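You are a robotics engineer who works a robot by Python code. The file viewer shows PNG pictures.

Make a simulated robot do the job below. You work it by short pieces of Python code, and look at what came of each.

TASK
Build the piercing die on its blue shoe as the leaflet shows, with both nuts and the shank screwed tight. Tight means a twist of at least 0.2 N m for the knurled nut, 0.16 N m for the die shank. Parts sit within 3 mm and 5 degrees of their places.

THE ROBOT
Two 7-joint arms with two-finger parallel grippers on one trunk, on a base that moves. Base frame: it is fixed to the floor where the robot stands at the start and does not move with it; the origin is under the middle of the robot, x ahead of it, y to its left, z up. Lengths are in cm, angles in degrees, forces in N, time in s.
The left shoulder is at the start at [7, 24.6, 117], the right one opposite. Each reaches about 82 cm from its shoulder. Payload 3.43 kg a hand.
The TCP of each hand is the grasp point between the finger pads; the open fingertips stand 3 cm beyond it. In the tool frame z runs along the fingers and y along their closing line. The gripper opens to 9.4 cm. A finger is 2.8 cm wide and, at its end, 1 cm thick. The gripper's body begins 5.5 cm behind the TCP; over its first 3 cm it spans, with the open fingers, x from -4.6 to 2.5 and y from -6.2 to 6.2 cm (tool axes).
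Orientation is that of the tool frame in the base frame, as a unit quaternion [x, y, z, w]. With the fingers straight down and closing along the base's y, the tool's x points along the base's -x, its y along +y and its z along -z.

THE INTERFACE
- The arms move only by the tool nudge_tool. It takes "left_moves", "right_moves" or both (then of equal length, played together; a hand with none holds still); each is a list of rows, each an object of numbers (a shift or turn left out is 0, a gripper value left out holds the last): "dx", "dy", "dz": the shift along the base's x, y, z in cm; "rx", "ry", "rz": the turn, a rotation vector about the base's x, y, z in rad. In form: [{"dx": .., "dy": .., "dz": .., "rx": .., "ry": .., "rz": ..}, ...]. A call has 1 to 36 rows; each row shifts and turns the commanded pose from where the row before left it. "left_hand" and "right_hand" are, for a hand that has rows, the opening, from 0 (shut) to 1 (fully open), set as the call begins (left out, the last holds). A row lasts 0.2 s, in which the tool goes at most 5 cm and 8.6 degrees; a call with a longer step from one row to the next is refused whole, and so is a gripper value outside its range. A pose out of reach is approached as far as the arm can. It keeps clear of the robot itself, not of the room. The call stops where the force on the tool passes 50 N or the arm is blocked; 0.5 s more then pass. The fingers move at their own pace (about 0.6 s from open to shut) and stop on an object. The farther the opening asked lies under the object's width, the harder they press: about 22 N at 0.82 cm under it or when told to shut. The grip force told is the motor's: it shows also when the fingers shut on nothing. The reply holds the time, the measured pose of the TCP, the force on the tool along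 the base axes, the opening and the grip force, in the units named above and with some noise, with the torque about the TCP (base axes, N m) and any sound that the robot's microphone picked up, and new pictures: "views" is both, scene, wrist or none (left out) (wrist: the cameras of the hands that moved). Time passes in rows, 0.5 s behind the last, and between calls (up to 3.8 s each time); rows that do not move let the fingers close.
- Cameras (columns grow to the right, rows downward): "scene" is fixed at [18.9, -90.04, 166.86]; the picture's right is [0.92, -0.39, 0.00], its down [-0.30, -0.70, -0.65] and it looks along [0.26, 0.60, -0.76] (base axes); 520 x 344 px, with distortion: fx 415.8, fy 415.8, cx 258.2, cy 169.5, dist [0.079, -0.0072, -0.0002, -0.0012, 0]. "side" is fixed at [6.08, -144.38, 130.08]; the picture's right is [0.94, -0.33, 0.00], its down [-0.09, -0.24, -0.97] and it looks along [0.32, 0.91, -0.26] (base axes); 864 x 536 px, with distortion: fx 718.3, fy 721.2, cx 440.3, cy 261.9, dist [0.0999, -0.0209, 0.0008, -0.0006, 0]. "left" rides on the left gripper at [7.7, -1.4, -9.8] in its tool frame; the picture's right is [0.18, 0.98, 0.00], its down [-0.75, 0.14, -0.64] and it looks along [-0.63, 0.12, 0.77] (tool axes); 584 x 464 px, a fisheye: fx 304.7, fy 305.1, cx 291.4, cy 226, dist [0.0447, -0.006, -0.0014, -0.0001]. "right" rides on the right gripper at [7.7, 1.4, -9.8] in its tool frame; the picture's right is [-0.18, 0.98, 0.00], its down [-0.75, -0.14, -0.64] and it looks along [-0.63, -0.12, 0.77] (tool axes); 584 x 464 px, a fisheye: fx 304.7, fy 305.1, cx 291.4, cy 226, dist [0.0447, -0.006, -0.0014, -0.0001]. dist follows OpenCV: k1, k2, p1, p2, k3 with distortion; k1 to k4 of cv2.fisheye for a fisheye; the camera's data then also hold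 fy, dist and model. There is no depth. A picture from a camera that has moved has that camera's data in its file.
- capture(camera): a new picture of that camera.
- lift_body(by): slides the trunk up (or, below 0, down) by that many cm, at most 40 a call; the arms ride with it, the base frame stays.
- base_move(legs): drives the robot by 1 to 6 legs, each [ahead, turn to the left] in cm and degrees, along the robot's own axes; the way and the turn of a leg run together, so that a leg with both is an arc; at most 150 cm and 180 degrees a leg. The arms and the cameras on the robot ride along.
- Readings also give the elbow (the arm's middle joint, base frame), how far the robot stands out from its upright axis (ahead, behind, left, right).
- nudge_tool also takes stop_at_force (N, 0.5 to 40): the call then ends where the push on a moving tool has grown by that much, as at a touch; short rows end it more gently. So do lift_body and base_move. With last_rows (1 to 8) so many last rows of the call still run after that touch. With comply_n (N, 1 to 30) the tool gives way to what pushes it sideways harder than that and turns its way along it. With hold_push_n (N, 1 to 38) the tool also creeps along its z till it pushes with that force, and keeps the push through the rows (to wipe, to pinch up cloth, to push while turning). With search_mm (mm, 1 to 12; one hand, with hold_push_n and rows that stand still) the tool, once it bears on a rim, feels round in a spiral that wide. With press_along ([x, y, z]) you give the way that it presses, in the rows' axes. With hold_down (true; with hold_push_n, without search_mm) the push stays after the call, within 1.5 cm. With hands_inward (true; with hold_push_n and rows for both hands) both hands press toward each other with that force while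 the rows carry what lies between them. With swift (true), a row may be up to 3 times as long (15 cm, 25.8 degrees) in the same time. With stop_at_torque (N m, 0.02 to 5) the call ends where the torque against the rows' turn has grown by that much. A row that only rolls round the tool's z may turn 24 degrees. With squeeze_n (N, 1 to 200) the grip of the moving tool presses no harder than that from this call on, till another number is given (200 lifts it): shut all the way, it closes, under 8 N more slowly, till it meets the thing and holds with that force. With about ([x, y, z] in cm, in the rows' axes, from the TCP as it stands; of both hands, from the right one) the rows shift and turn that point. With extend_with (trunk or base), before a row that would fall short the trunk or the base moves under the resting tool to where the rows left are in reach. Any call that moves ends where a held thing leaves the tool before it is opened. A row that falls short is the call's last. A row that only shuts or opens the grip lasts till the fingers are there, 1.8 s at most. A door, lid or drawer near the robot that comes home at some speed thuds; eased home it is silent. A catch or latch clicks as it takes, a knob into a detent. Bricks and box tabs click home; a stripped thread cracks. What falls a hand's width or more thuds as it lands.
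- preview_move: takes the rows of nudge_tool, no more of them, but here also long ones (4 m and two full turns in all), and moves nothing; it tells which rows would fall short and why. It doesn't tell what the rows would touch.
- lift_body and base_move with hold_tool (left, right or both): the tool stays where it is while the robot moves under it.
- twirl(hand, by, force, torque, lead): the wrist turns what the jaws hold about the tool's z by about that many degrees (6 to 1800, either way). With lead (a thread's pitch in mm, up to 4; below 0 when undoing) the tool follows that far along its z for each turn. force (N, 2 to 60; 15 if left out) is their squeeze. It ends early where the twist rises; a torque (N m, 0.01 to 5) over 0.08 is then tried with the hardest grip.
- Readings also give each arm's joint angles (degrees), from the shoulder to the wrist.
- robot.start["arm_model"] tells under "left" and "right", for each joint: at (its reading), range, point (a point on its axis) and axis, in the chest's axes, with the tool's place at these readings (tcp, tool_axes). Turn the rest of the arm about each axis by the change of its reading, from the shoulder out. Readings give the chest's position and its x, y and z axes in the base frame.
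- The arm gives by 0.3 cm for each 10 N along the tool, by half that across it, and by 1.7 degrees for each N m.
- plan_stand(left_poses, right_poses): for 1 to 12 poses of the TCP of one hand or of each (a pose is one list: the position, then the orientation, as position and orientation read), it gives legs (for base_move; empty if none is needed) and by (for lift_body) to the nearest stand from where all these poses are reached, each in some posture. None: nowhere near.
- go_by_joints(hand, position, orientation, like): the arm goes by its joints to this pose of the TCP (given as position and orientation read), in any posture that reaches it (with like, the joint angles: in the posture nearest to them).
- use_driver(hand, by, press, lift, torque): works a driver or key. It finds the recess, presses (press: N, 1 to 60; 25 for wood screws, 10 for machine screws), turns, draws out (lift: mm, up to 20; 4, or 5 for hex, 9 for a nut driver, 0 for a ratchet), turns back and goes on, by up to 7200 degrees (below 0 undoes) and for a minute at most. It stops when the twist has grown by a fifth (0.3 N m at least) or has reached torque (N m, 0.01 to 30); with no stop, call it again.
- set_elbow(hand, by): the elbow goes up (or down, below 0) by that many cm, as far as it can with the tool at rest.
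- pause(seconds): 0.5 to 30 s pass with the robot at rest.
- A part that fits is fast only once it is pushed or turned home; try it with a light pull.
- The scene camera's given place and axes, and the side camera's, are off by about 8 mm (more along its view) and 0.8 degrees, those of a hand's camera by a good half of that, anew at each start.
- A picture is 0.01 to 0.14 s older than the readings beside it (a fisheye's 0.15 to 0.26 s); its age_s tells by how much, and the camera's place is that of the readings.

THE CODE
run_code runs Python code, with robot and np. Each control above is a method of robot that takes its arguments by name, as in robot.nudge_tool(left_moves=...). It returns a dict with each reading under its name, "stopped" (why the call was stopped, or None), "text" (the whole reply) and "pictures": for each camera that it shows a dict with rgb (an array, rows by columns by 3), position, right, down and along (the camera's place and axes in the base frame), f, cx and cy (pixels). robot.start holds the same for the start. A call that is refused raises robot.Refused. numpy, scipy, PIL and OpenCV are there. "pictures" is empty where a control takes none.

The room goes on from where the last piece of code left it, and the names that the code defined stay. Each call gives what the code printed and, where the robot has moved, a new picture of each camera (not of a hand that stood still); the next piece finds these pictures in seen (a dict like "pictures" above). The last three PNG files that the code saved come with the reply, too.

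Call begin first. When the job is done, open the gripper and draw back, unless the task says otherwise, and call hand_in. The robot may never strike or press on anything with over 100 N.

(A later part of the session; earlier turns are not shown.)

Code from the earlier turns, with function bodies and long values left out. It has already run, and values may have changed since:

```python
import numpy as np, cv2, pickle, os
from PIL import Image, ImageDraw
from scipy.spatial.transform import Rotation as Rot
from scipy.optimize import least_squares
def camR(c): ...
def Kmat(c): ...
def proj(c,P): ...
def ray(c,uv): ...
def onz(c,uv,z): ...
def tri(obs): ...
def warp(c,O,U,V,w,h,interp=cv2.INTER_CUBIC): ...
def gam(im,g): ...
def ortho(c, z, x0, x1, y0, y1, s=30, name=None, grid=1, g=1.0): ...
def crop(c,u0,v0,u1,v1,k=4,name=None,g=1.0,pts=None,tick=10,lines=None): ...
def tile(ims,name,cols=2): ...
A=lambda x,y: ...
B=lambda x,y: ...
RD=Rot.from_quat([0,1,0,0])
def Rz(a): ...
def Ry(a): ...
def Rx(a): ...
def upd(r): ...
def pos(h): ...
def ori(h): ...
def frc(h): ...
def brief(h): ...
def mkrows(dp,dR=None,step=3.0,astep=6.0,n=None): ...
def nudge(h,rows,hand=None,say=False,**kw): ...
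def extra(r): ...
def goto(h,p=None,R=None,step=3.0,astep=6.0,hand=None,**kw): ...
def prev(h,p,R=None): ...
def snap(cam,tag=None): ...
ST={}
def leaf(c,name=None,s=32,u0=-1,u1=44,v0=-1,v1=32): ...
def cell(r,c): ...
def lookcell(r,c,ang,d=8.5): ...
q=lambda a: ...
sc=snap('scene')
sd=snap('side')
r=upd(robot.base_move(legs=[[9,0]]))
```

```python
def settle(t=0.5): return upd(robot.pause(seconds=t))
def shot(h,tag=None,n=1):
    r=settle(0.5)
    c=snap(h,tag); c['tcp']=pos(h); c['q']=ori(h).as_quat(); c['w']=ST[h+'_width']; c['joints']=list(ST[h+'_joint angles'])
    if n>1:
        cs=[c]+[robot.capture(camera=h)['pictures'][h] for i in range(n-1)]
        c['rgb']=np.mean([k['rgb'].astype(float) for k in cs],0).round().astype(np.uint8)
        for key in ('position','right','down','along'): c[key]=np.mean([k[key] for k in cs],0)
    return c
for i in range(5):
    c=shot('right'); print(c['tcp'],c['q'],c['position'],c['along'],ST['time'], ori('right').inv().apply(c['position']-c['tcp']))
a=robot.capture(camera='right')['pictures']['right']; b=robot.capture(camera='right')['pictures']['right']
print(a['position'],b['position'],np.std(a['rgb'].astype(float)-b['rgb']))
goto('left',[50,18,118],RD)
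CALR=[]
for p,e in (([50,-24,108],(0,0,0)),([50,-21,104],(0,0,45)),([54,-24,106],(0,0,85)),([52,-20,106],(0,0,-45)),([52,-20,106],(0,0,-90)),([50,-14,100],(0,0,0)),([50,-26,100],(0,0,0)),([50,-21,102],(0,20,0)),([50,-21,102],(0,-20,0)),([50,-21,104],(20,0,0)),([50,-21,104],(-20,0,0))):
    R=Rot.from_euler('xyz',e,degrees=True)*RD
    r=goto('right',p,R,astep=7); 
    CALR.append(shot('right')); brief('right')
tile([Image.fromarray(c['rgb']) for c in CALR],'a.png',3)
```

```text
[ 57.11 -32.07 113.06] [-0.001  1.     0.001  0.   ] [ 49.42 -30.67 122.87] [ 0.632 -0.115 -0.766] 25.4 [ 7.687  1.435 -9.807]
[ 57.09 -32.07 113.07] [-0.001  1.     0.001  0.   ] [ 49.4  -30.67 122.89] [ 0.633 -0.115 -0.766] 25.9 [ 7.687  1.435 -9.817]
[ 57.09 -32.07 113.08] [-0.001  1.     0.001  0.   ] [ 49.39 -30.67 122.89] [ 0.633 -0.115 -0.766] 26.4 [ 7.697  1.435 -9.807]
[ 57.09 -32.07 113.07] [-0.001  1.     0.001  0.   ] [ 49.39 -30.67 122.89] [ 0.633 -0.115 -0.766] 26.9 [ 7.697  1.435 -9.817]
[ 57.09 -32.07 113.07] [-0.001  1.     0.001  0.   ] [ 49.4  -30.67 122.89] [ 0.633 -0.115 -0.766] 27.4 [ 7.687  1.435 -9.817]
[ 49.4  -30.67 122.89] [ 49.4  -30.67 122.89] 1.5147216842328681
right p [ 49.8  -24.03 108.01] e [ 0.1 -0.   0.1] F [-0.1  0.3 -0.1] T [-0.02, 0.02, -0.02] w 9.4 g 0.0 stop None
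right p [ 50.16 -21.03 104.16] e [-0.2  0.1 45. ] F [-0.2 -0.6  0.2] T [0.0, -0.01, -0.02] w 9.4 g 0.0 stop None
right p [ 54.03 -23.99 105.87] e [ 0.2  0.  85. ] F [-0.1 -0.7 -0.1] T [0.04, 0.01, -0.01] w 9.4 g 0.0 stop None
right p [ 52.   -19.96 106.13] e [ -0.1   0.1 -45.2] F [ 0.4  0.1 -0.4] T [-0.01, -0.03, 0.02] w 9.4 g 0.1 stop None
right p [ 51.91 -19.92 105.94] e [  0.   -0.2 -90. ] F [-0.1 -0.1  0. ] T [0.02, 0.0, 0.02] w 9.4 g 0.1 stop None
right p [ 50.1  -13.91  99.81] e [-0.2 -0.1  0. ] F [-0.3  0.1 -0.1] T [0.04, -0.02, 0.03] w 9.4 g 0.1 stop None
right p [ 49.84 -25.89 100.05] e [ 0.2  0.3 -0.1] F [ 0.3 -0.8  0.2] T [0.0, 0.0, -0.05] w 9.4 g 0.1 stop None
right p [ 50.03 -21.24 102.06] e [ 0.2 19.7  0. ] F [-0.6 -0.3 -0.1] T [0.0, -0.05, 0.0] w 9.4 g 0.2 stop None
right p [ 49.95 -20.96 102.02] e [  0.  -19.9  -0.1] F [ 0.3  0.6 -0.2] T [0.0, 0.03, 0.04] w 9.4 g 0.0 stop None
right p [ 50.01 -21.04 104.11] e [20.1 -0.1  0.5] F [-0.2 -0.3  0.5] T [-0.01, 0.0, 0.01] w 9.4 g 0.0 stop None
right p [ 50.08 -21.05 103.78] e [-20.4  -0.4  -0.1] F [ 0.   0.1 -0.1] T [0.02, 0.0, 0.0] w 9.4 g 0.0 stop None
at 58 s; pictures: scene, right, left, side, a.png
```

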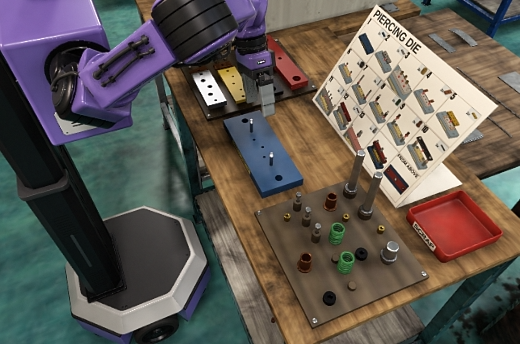

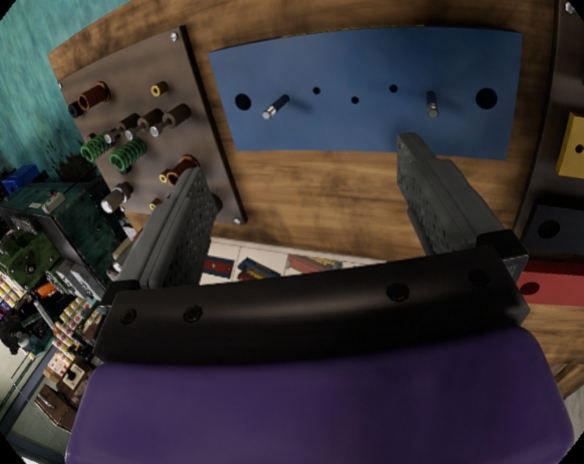

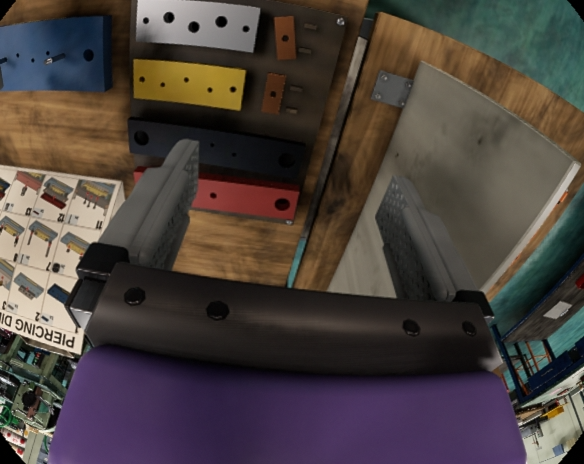

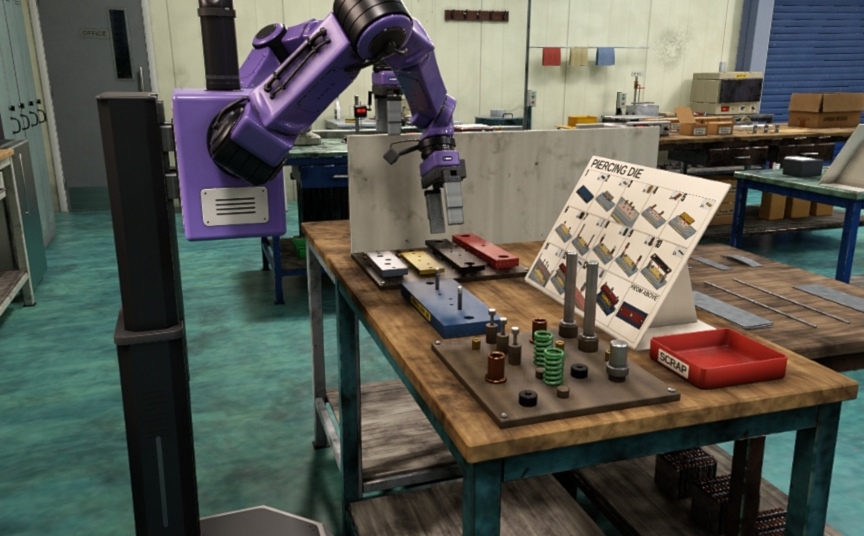

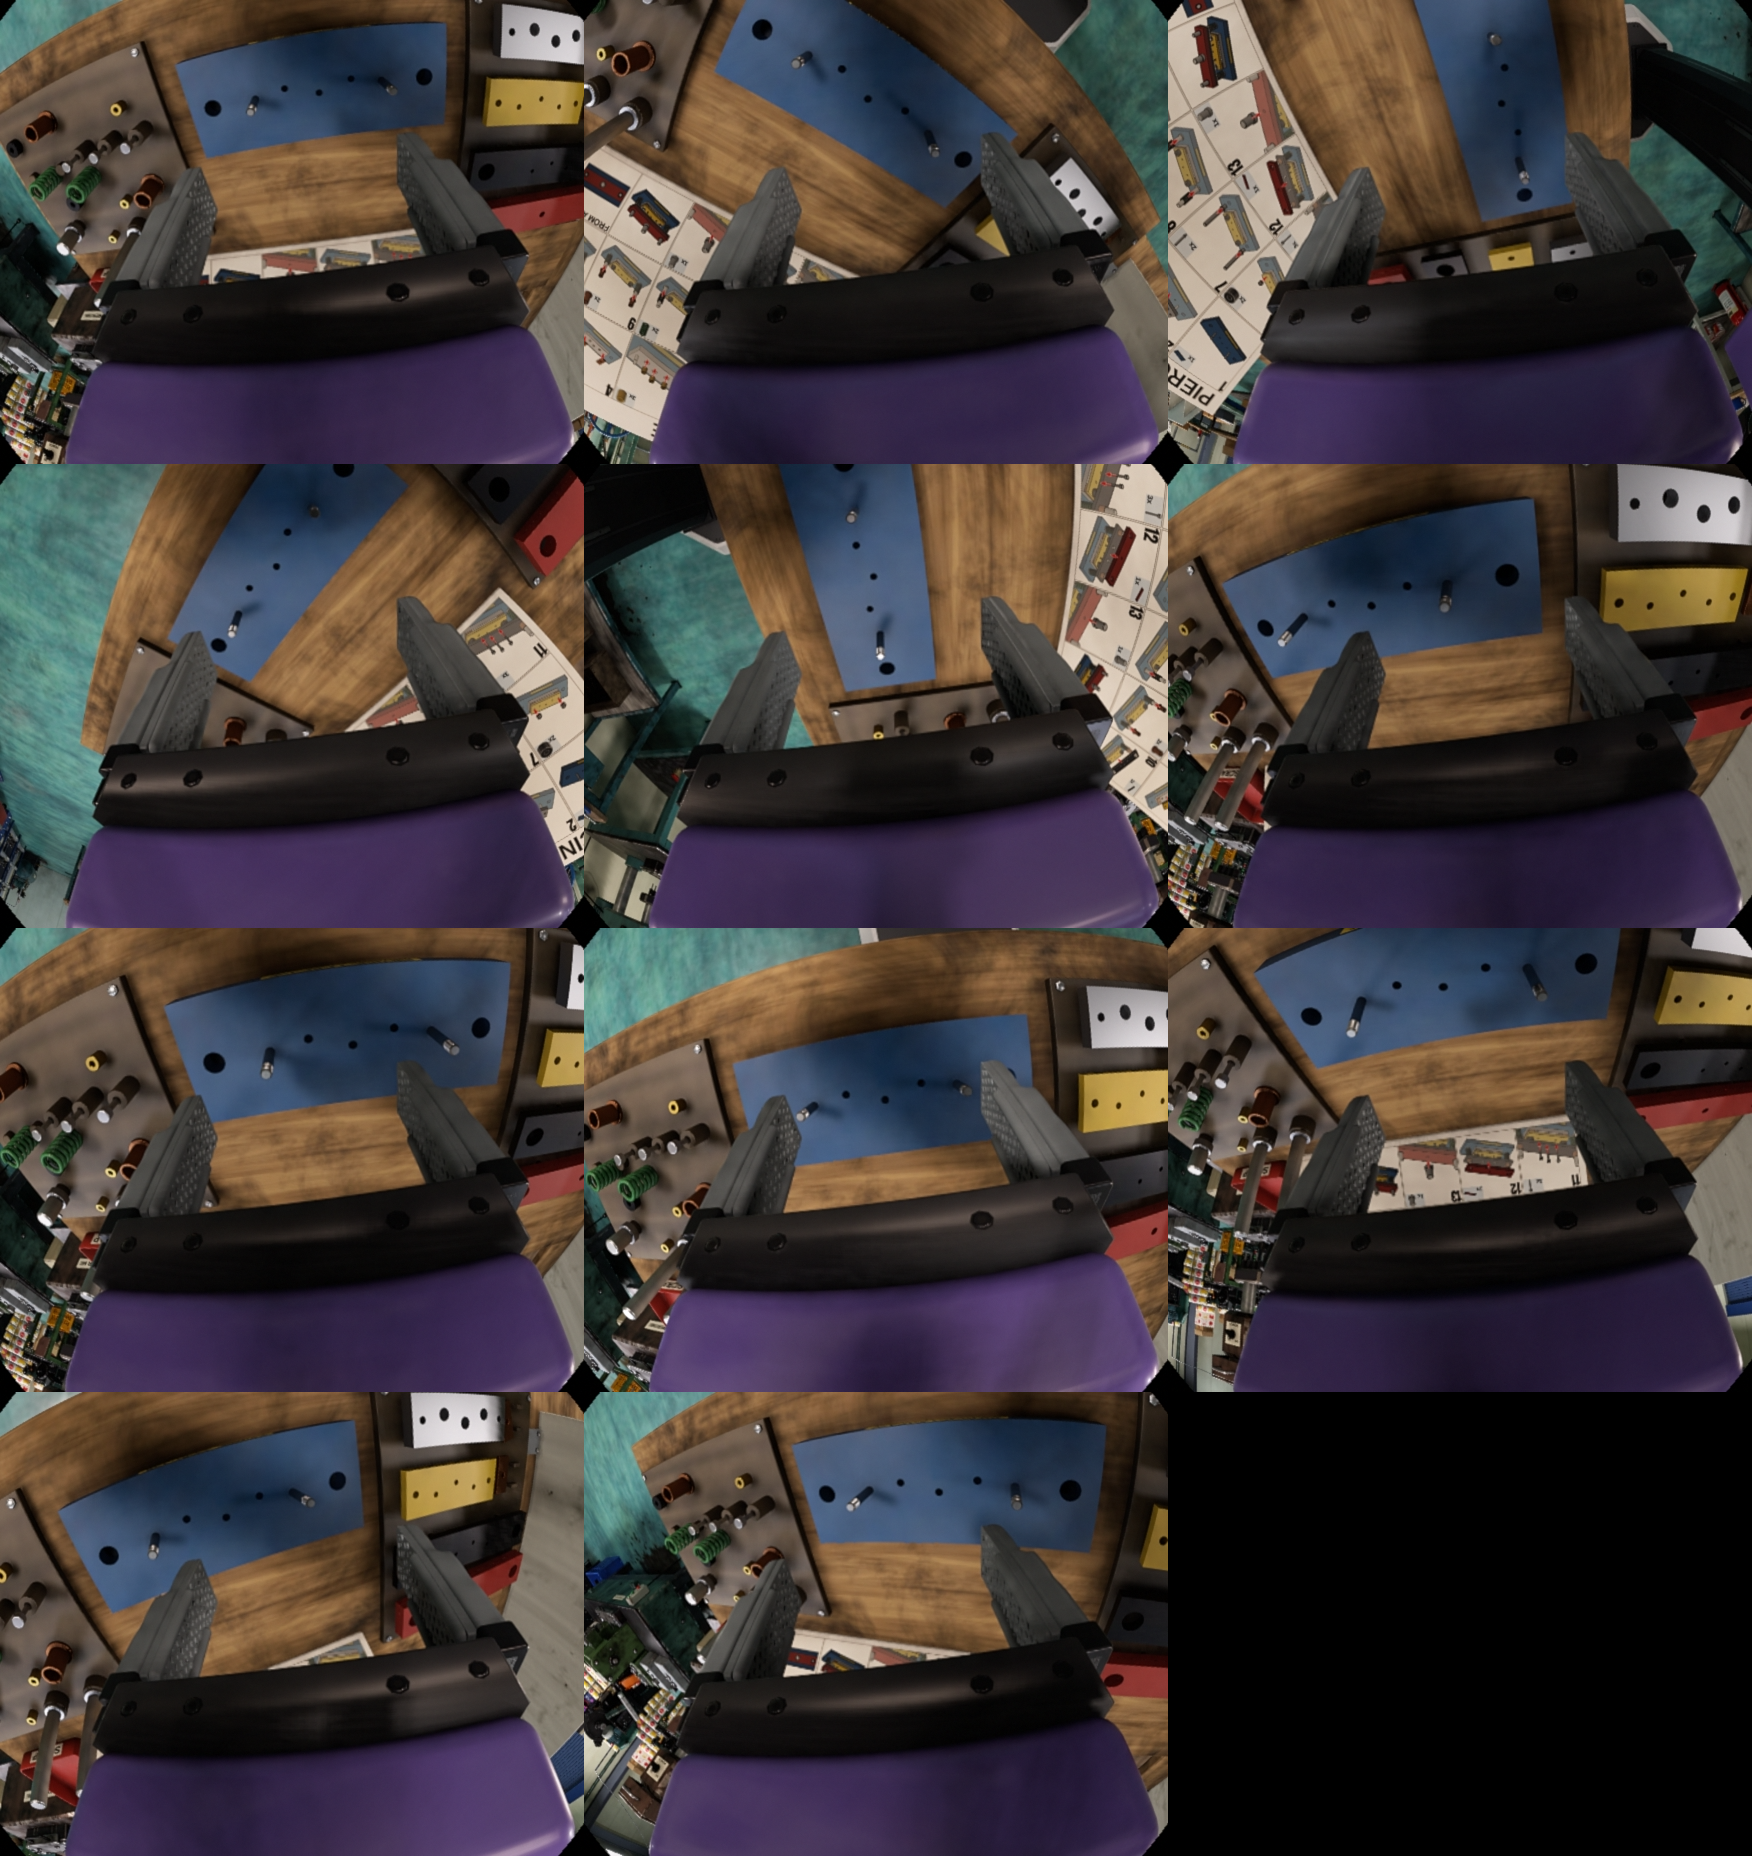

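```python
lib3 = r'''
from scipy import ndimage as ndi
HE={'left':np.zeros(6),'right':np.zeros(6)}
def fix(c,x=None):
    # camera with the mount correction applied
    if x is None: x=HE[c['cam']]
    R=camR(c); d=dict(c); R2=R@Rot.from_rotvec(x[3:6]).as_matrix()
    d['position']=c['position']+R@x[:3]; d['right'],d['down'],d['along']=R2[:,0],R2[:,1],R2[:,2]
    if len(x)>6:
        d['f']=c['f']*(1+x[6]); d['fy']=c['fy']*(1+x[6]); d['cx']=c['cx']+x[7]; d['cy']=c['cy']+x[8]
    return d
def blob(c,P,r,search=0.7,s=40,ret=False):
    # dark round hole near P in the level plane through P
    P=np.array(P,float); H,W=c['rgb'].shape[:2]
    uv=proj(c,P)
    if not(8<uv[0]<W-8 and 8<uv[1]<H-8): return None
    h=r*1.6+search; n=int(2*h*s)
    im=warp(c,P+[h,h,0],[0,-1/s,0],[-1/s,0,0],n,n).astype(np.float32).max(2)
    yy,xx=np.mgrid[:n,:n]
    k=int(r*1.5*s); ky,kx=np.mgrid[-k:k+1,-k:k+1]; kr=np.hypot(kx,ky)/s
    T=(kr>r).astype(np.float32)
    m=cv2.matchTemplate(im,T,cv2.TM_CCOEFF_NORMED)
    my,mx=np.mgrid[:m.shape[0],:m.shape[1]]
    m[np.hypot(my+k-h*s,mx+k-h*s)>search*s]=-1
    j,i=np.unravel_index(m.argmax(),m.shape); sc=m.max(); j+=k;i+=k
    if sc<0.6: return None
    # edge points on radial lines, circle fit
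    for it in range(2):
        pts=[]
        rr=np.linspace(0.3*r,r*1.35+0.08,50)*s
        for a in np.linspace(0,2*np.pi,36,endpoint=False):
            v=ndi.map_coordinates(im,[j+rr*np.sin(a),i+rr*np.cos(a)],order=1,mode='nearest')
            hi=v[-8:].mean(); lo=v[:25].min()
            if hi-lo<6: continue
            t=(hi+lo)/2; w=np.where((v[:-1]<t)&(v[1:]>=t))[0]
            if len(w)==0: continue
            w=w[-1]; q=rr[w]+(rr[1]-rr[0])*(t-v[w])/(v[w+1]-v[w]); pts.append([i+q*np.cos(a),j+q*np.sin(a)])
        if len(pts)<24: return None
        pts=np.array(pts)
        o=least_squares(lambda x:np.hypot(pts[:,0]-x[0],pts[:,1]-x[1])-x[2],[i,j,r*s],loss='soft_l1',f_scale=.7)
        i,j,rad=o.x
    Q=P+[h-j/s,h-i/s,0]
    return dict(P=Q,uv=proj(c,Q),r=rad/s,score=sc,rms=np.sqrt(np.mean(o.fun**2))/s)
'''
open('lib3.py','w').write(lib3); exec(lib3)
ortho(CALR[0],87.9,42,76,-38,20,25,'a.png',grid=2)
ortho(CALR[5],87.9,42,66,-38,12,28,'b.png',grid=2)
```

```text
at 58 s; pictures: a.png, b.png
```

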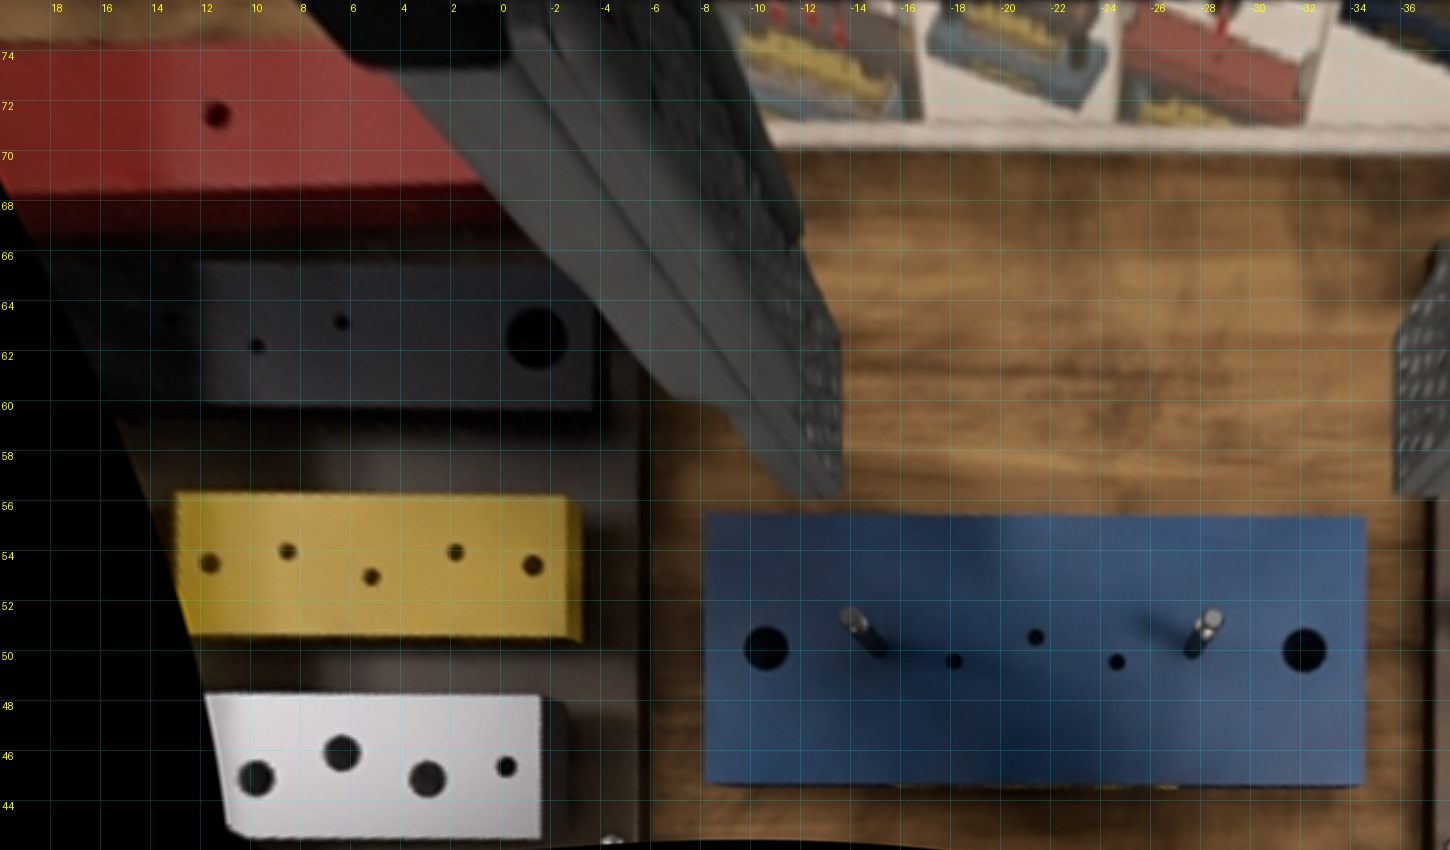

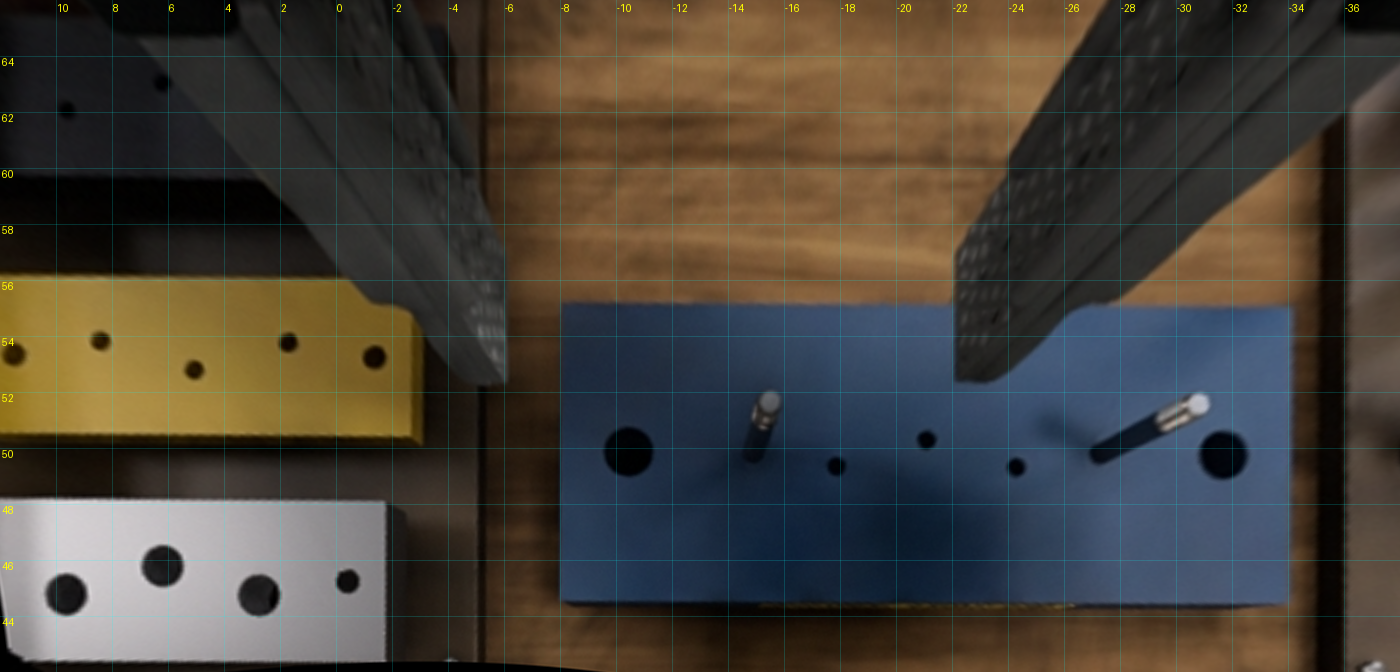

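```python
LM={'sL':([50,-10.5,87.6],.88),'sR':([50,-32,87.6],.88),'s1':([49.5,-18,87.6],.33),'s2':([50.5,-21.3,87.6],.33),'s3':([49.5,-24.5,87.6],.33),
 'w0':([45.3,-0.6,88.6],.4),'w1':([44.8,2.4,88.6],.72),'w2':([45.7,5.7,88.6],.72),'w3':([44.8,9.0,88.6],.72),
 'y0':([53.2,-1.5,88.2],.4),'y1':([53.7,1.6,88.2],.33),'y2':([52.8,4.9,88.2],.33),'y3':([53.7,8.2,88.2],.33),'y4':([53.2,11.3,88.2],.4)}
LM={k:[np.array(v[0],float),v[1]] for k,v in LM.items()}
def detect(cs,LM,search=.7,keys=None):
    obs=[]
    for i,c in enumerate(cs):
        cf=fix(c)
        for k,(P,r) in LM.items():
            if keys and k not in keys: continue
            b=blob(cf,P,r,search)
            if b and b['rms']<0.025 and abs(b['r']/r-1)<.2 and b['score']>.7: obs.append((i,k,b['uv'],b['r']))
    return obs
def bundle(cs,obs,LM,hands,nx=6,fixed=(),say=True):
    ks=sorted({o[1] for o in obs if sum(p[1]==o[1] for p in obs)>=3 or o[1] in fixed}); obs=[o for o in obs if o[1] in ks]
    fr=[k for k in ks if k not in fixed]
    def un(x):
        he=dict(HE); he.update({h:x[nx*i:nx*i+nx] for i,h in enumerate(hands)})
        L={k:LM[k][0] for k in ks}; L.update({k:x[nx*len(hands)+3*i:][:3] for i,k in enumerate(fr)}); return he,L
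    def f(x):
        he,L=un(x); cf=[fix(c,he[c['cam']]) for c in cs]
        return np.concatenate([proj(cf[i],L[k])-uv for i,k,uv,_ in obs]+[he[h]/np.array([1,1,1,.03,.03,.03,.01,3,3])[:nx]*.3 for h in hands])
    x0=np.concatenate([np.r_[HE[h],np.zeros(9)][:nx] for h in hands]+[LM[k][0] for k in fr])
    o=least_squares(f,x0,loss='soft_l1',f_scale=.5); he,L=un(o.x)
    res=o.fun[:2*len(obs)].reshape(-1,2)
    sd=np.sqrt(np.diag(np.linalg.inv(o.jac.T@o.jac)))*res.std()
    if say:
        print('rms',res.std(),'n',len(obs))
        for i,h in enumerate(hands): print(h,he[h][:3],np.degrees(he[h][3:6]),he[h][6:],'sd',sd[nx*i:nx*i+3],np.degrees(sd[nx*i+3:nx*i+6]),sd[nx*i+6:nx*i+nx])
        for i in range(len(cs)):
            m=[j for j,ob in enumerate(obs) if ob[0]==i]
            if m: print('  view',i,len(m),res[m].mean(0),res[m].std(0))
        for k in ks: print('  ',k,L[k],sum(ob[1]==k for ob in obs),'r',round(np.median([ob[3] for ob in obs if ob[1]==k]),3))
    return he,L
for it in range(2):
    obs=detect(CALR,LM,.8 if it==0 else .4)
    he,L=bundle(CALR,obs,LM,['right'],say=it==1)
    HE.update(he)
    for k in L: LM[k][0]=L[k]
_=bundle(CALR,obs,LM,['right'],nx=9)
```

```text
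rms 0.5133834246477502 n 92
right [-0.314  0.558  0.069] [ 0.383 -0.161 -0.35 ] [] sd [0.053 0.055 0.051] [0.097 0.103 0.076] []
  view 0 14 [ 0.154 -0.072] [0.149 0.116]
  view 1 8 [ 0.382 -0.534] [0.171 0.108]
  view 2 6 [-0.044  0.732] [0.147 0.157]
  view 3 4 [ 0.29  -0.812] [0.045 0.191]
  view 4 4 [ 0.035 -0.185] [0.067 0.133]
  view 5 14 [0.039 0.211] [0.153 0.198]
  view 6 6 [-0.093  0.472] [0.158 0.102]
  view 7 9 [-1.477  0.078] [0.264 0.316]
  view 8 8 [-0.278 -0.805] [0.241 0.186]
  view 9 14 [0.314 0.278] [0.244 0.161]
  view 10 5 [-0.685 -0.287] [0.153 0.174]
   s1 [ 49.876 -18.536  87.446] 11 r 0.329
   s2 [ 50.872 -21.877  87.429] 11 r 0.328
   s3 [ 49.866 -25.212  87.43 ] 11 r 0.331
   sL [ 50.407 -10.822  87.374] 8 r 0.895
   sR [ 50.36  -32.907  87.448] 9 r 0.889
   w0 [45.405 -1.111 88.537] 6 r 0.386
   w1 [44.914  2.03  88.493] 5 r 0.71
   w2 [45.924  5.43  88.447] 4 r 0.708
   w3 [44.943  8.934 88.311] 4 r 0.695
   y0 [53.475 -1.806 88.071] 7 r 0.401
   y1 [53.95   1.181 88.186] 5 r 0.321
   y2 [52.959  4.502 88.196] 5 r 0.316
   y3 [54.072  8.079 87.885] 3 r 0.313
   y4 [53.606 11.251 87.818] 3 r 0.387
rms 0.48659930828280196 n 92
right [-0.405  0.631  0.026] [-0.113 -1.187 -0.421] [ 0.    -6.258  3.124] sd [0.079 0.08  0.117] [0.315 0.401 0.114] [0.004 2.249 1.991]
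  view 0 14 [ 0.082 -0.064] [0.146 0.132]
  view 1 8 [ 0.341 -0.395] [0.224 0.308]
  view 2 6 [-0.057  0.687] [0.155 0.148]
  view 3 4 [ 0.247 -0.725] [0.044 0.129]
  view 4 4 [ 0.101 -0.088] [0.038 0.104]
  view 5 14 [0.065 0.206] [0.116 0.198]
  view 6 6 [0.059 0.437] [0.177 0.14 ]
  view 7 9 [-1.385  0.1  ] [0.22  0.201]
  view 8 8 [-0.312 -0.734] [0.278 0.193]
  view 9 14 [0.307 0.194] [0.258 0.236]
  view 10 5 [-0.789 -0.339] [0.121 0.133]
   s1 [ 49.884 -18.552  87.474] 11 r 0.329
   s2 [ 50.875 -21.893  87.462] 11 r 0.328
   s3 [ 49.865 -25.223  87.462] 11 r 0.331
   sL [ 50.413 -10.845  87.409] 8 r 0.895
   sR [ 50.348 -32.916  87.464] 9 r 0.889
   w0 [45.413 -1.155 88.603] 6 r 0.386
   w1 [44.921  1.999 88.537] 5 r 0.71
   w2 [45.914  5.294 88.602] 4 r 0.708
   w3 [44.942  8.936 88.314] 4 r 0.695
   y0 [53.452 -1.85  88.112] 7 r 0.401
   y1 [53.903  1.104 88.265] 5 r 0.321
   y2 [52.911  4.411 88.276] 5 r 0.316
   y3 [54.018  7.988 87.955] 3 r 0.313
   y4 [53.544 11.142 87.893] 3 r 0.387
at 58 s; pictures: none, as the robot has not moved
```

```python
goto('right',[50,-28,110],RD)
TRAY=[]
for p,e in (([52,-42,110],(0,0,0)),([52,-58,106],(0,0,0)),([62,-58,108],(0,0,0)),([62,-46,110],(0,0,0)),([46,-46,101],(0,0,0)),([46,-58,101],(0,0,0))):
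    R=Rot.from_euler('xyz',e,degrees=True)*RD
    if p[2]<105 and pos('right')[0]>55: goto('right',[48,-46,110],RD)
    r=goto('right',p,R,astep=7); 
    TRAY.append(shot('right')); brief('right')
goto('right',[45,-58,112],RD)
tile([crop(c,0,0,584,290,1.5,tick=0) for c in TRAY],'a.png',2)
CALL=[]
for p,e in (([50,8,104],(0,0,0)),([62,8,106],(0,0,0)),([54,4,105],(0,0,45)),([56,8,105],(0,0,90)),([52,-6,105],(0,0,0)),([50,-18,104],(0,0,0)),([50,-18,104],(0,0,45)),([50,-20,102],(0,0,90)),([50,-8,104],(0,0,135)),([48,0,106],(0,0,180)),([50,0,106],(0,0,90)),([50,0,104],(20,0,0)),([50,0,104],(-20,0,0)),([50,0,104],(0,20,0)),([50,0,104],(0,-15,0))):
    R=Rot.from_euler('xyz',e,degrees=True)*RD
    r=goto('left',p,R,astep=7); 
    CALL.append(shot('left')); brief('left')
tile([crop(c,0,0,584,290,1,tick=0) for c in CALL],'b.png',3)
```

```text
right p [ 51.96 -42.09 110.18] e [-0.2  0.1 -0. ] F [-0.7  0.4  0.5] T [-0.05, 0.01, -0.01] w 9.4 g 0.1 stop None
right p [ 51.91 -58.1  105.81] e [-0.2  0.1 -0. ] F [-0.9  0.3  0.1] T [0.03, 0.02, 0.0] w 9.4 g 0.0 stop None
right p [ 62.21 -57.88 108.13] e [ 0.2 -0.1 -0.1] F [0.6 0.5 0.3] T [0.0, -0.02, 0.02] w 9.4 g 0.1 stop None
right p [ 61.93 -46.04 109.86] e [ 0.2 -0.2 -0.1] F [-0.1 -0.4  0.2] T [0.03, 0.02, 0.01] w 9.4 g 0.0 stop None
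right p [ 46.04 -45.87 100.93] e [0.1 0.3 0. ] F [ 0.7 -0.3  0. ] T [0.0, -0.02, -0.01] w 9.4 g 0.1 stop None
right p [ 45.92 -58.22 100.92] e [ 0.1 -0.1  0.1] F [0.6 0.1 0.9] T [0.01, 0.02, 0.02] w 9.4 g 0.1 stop None
left p [ 49.96   8.08 103.9 ] e [ 0.   0.  -0.1] F [ 0.2 -0.9 -0.4] T [-0.01, 0.01, -0.02] w 9.4 g 0.1 stop None
left p [ 62.05   7.95 106.17] e [ 0.   0.  -0.1] F [0.6 0.9 0.1] T [0.01, 0.03, 0.01] w 9.4 g 0.1 stop None
left p [ 53.87   3.91 105.04] e [ 0.   0.1 45.4] F [ 0.8  0.3 -0.4] T [0.0, 0.03, -0.03] w 9.4 g 0.1 stop None
left p [ 56.21   8.08 104.87] e [ 0.2  0.2 90. ] F [0.5 0.3 0.7] T [-0.03, 0.0, 0.01] w 9.4 g 0.1 stop None
left p [ 51.83  -6.07 104.91] e [-0.  -0.1  0.1] F [ 0.   0.4 -0.3] T [-0.01, 0.02, -0.01] w 9.4 g 0.1 stop None
left p [ 50.07 -18.05 104.1 ] e [-0.  -0.1  0.1] F [-0.4 -0.2 -0.3] T [0.02, -0.04, -0.02] w 9.4 g 0.2 stop None
left p [ 50.07 -17.98 103.98] e [-0.1  0.  44.9] F [ 0.2  0.  -0.7] T [0.0, 0.0, 0.0] w 9.4 g 0.1 stop None
left p [ 49.96 -19.97 102.05] e [-0.1 -0.1 89.8] F [-0.9  0.3 -0.5] T [-0.03, 0.01, 0.0] w 9.4 g 0.0 stop None
left p [ 50.01  -7.9  103.92] e [  0.1   0.3 135.1] F [ 0.  -0.1 -0.4] T [0.0, 0.01, -0.07] w 9.4 g 0.1 stop None
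left p [ 48.04   0.05 106.13] e [   0.    -0.1 -180. ] F [-0.6 -0.4  0.2] T [0.01, 0.0, 0.03] w 9.4 g 0.1 stop None
left p [ 49.98  -0.18 106.01] e [-0.2  0.2 89.9] F [ 0.  -0.4 -0.1] T [-0.02, 0.0, -0.03] w 9.4 g 0.1 stop None
left p [ 49.89   0.02 104.03] e [20.1  0.   0. ] F [ 0.7 -0.1 -0.3] T [-0.04, 0.02, 0.01] w 9.4 g 0.1 stop None
left p [ 50.13   0.16 104.07] e [-20.   -0.3   0.1] F [ 0.6 -0.2  0.6] T [0.02, -0.01, 0.02] w 9.4 g 0.1 stop None
left p [ 50.02  -0.02 103.94] e [-0.1 20.5  0.1] F [0.2 0.4 0.3] T [0.02, 0.02, 0.02] w 9.4 g 0.2 stop None
left p [ 50.     0.02 103.98] e [ -0.1 -15.2   0.3] F [-0.8 -0.2  0.4] T [-0.01, -0.02, -0.05] w 9.4 g 0.0 stop None
at 114 s; pictures: scene, right, left, side, a.png, b.png
```

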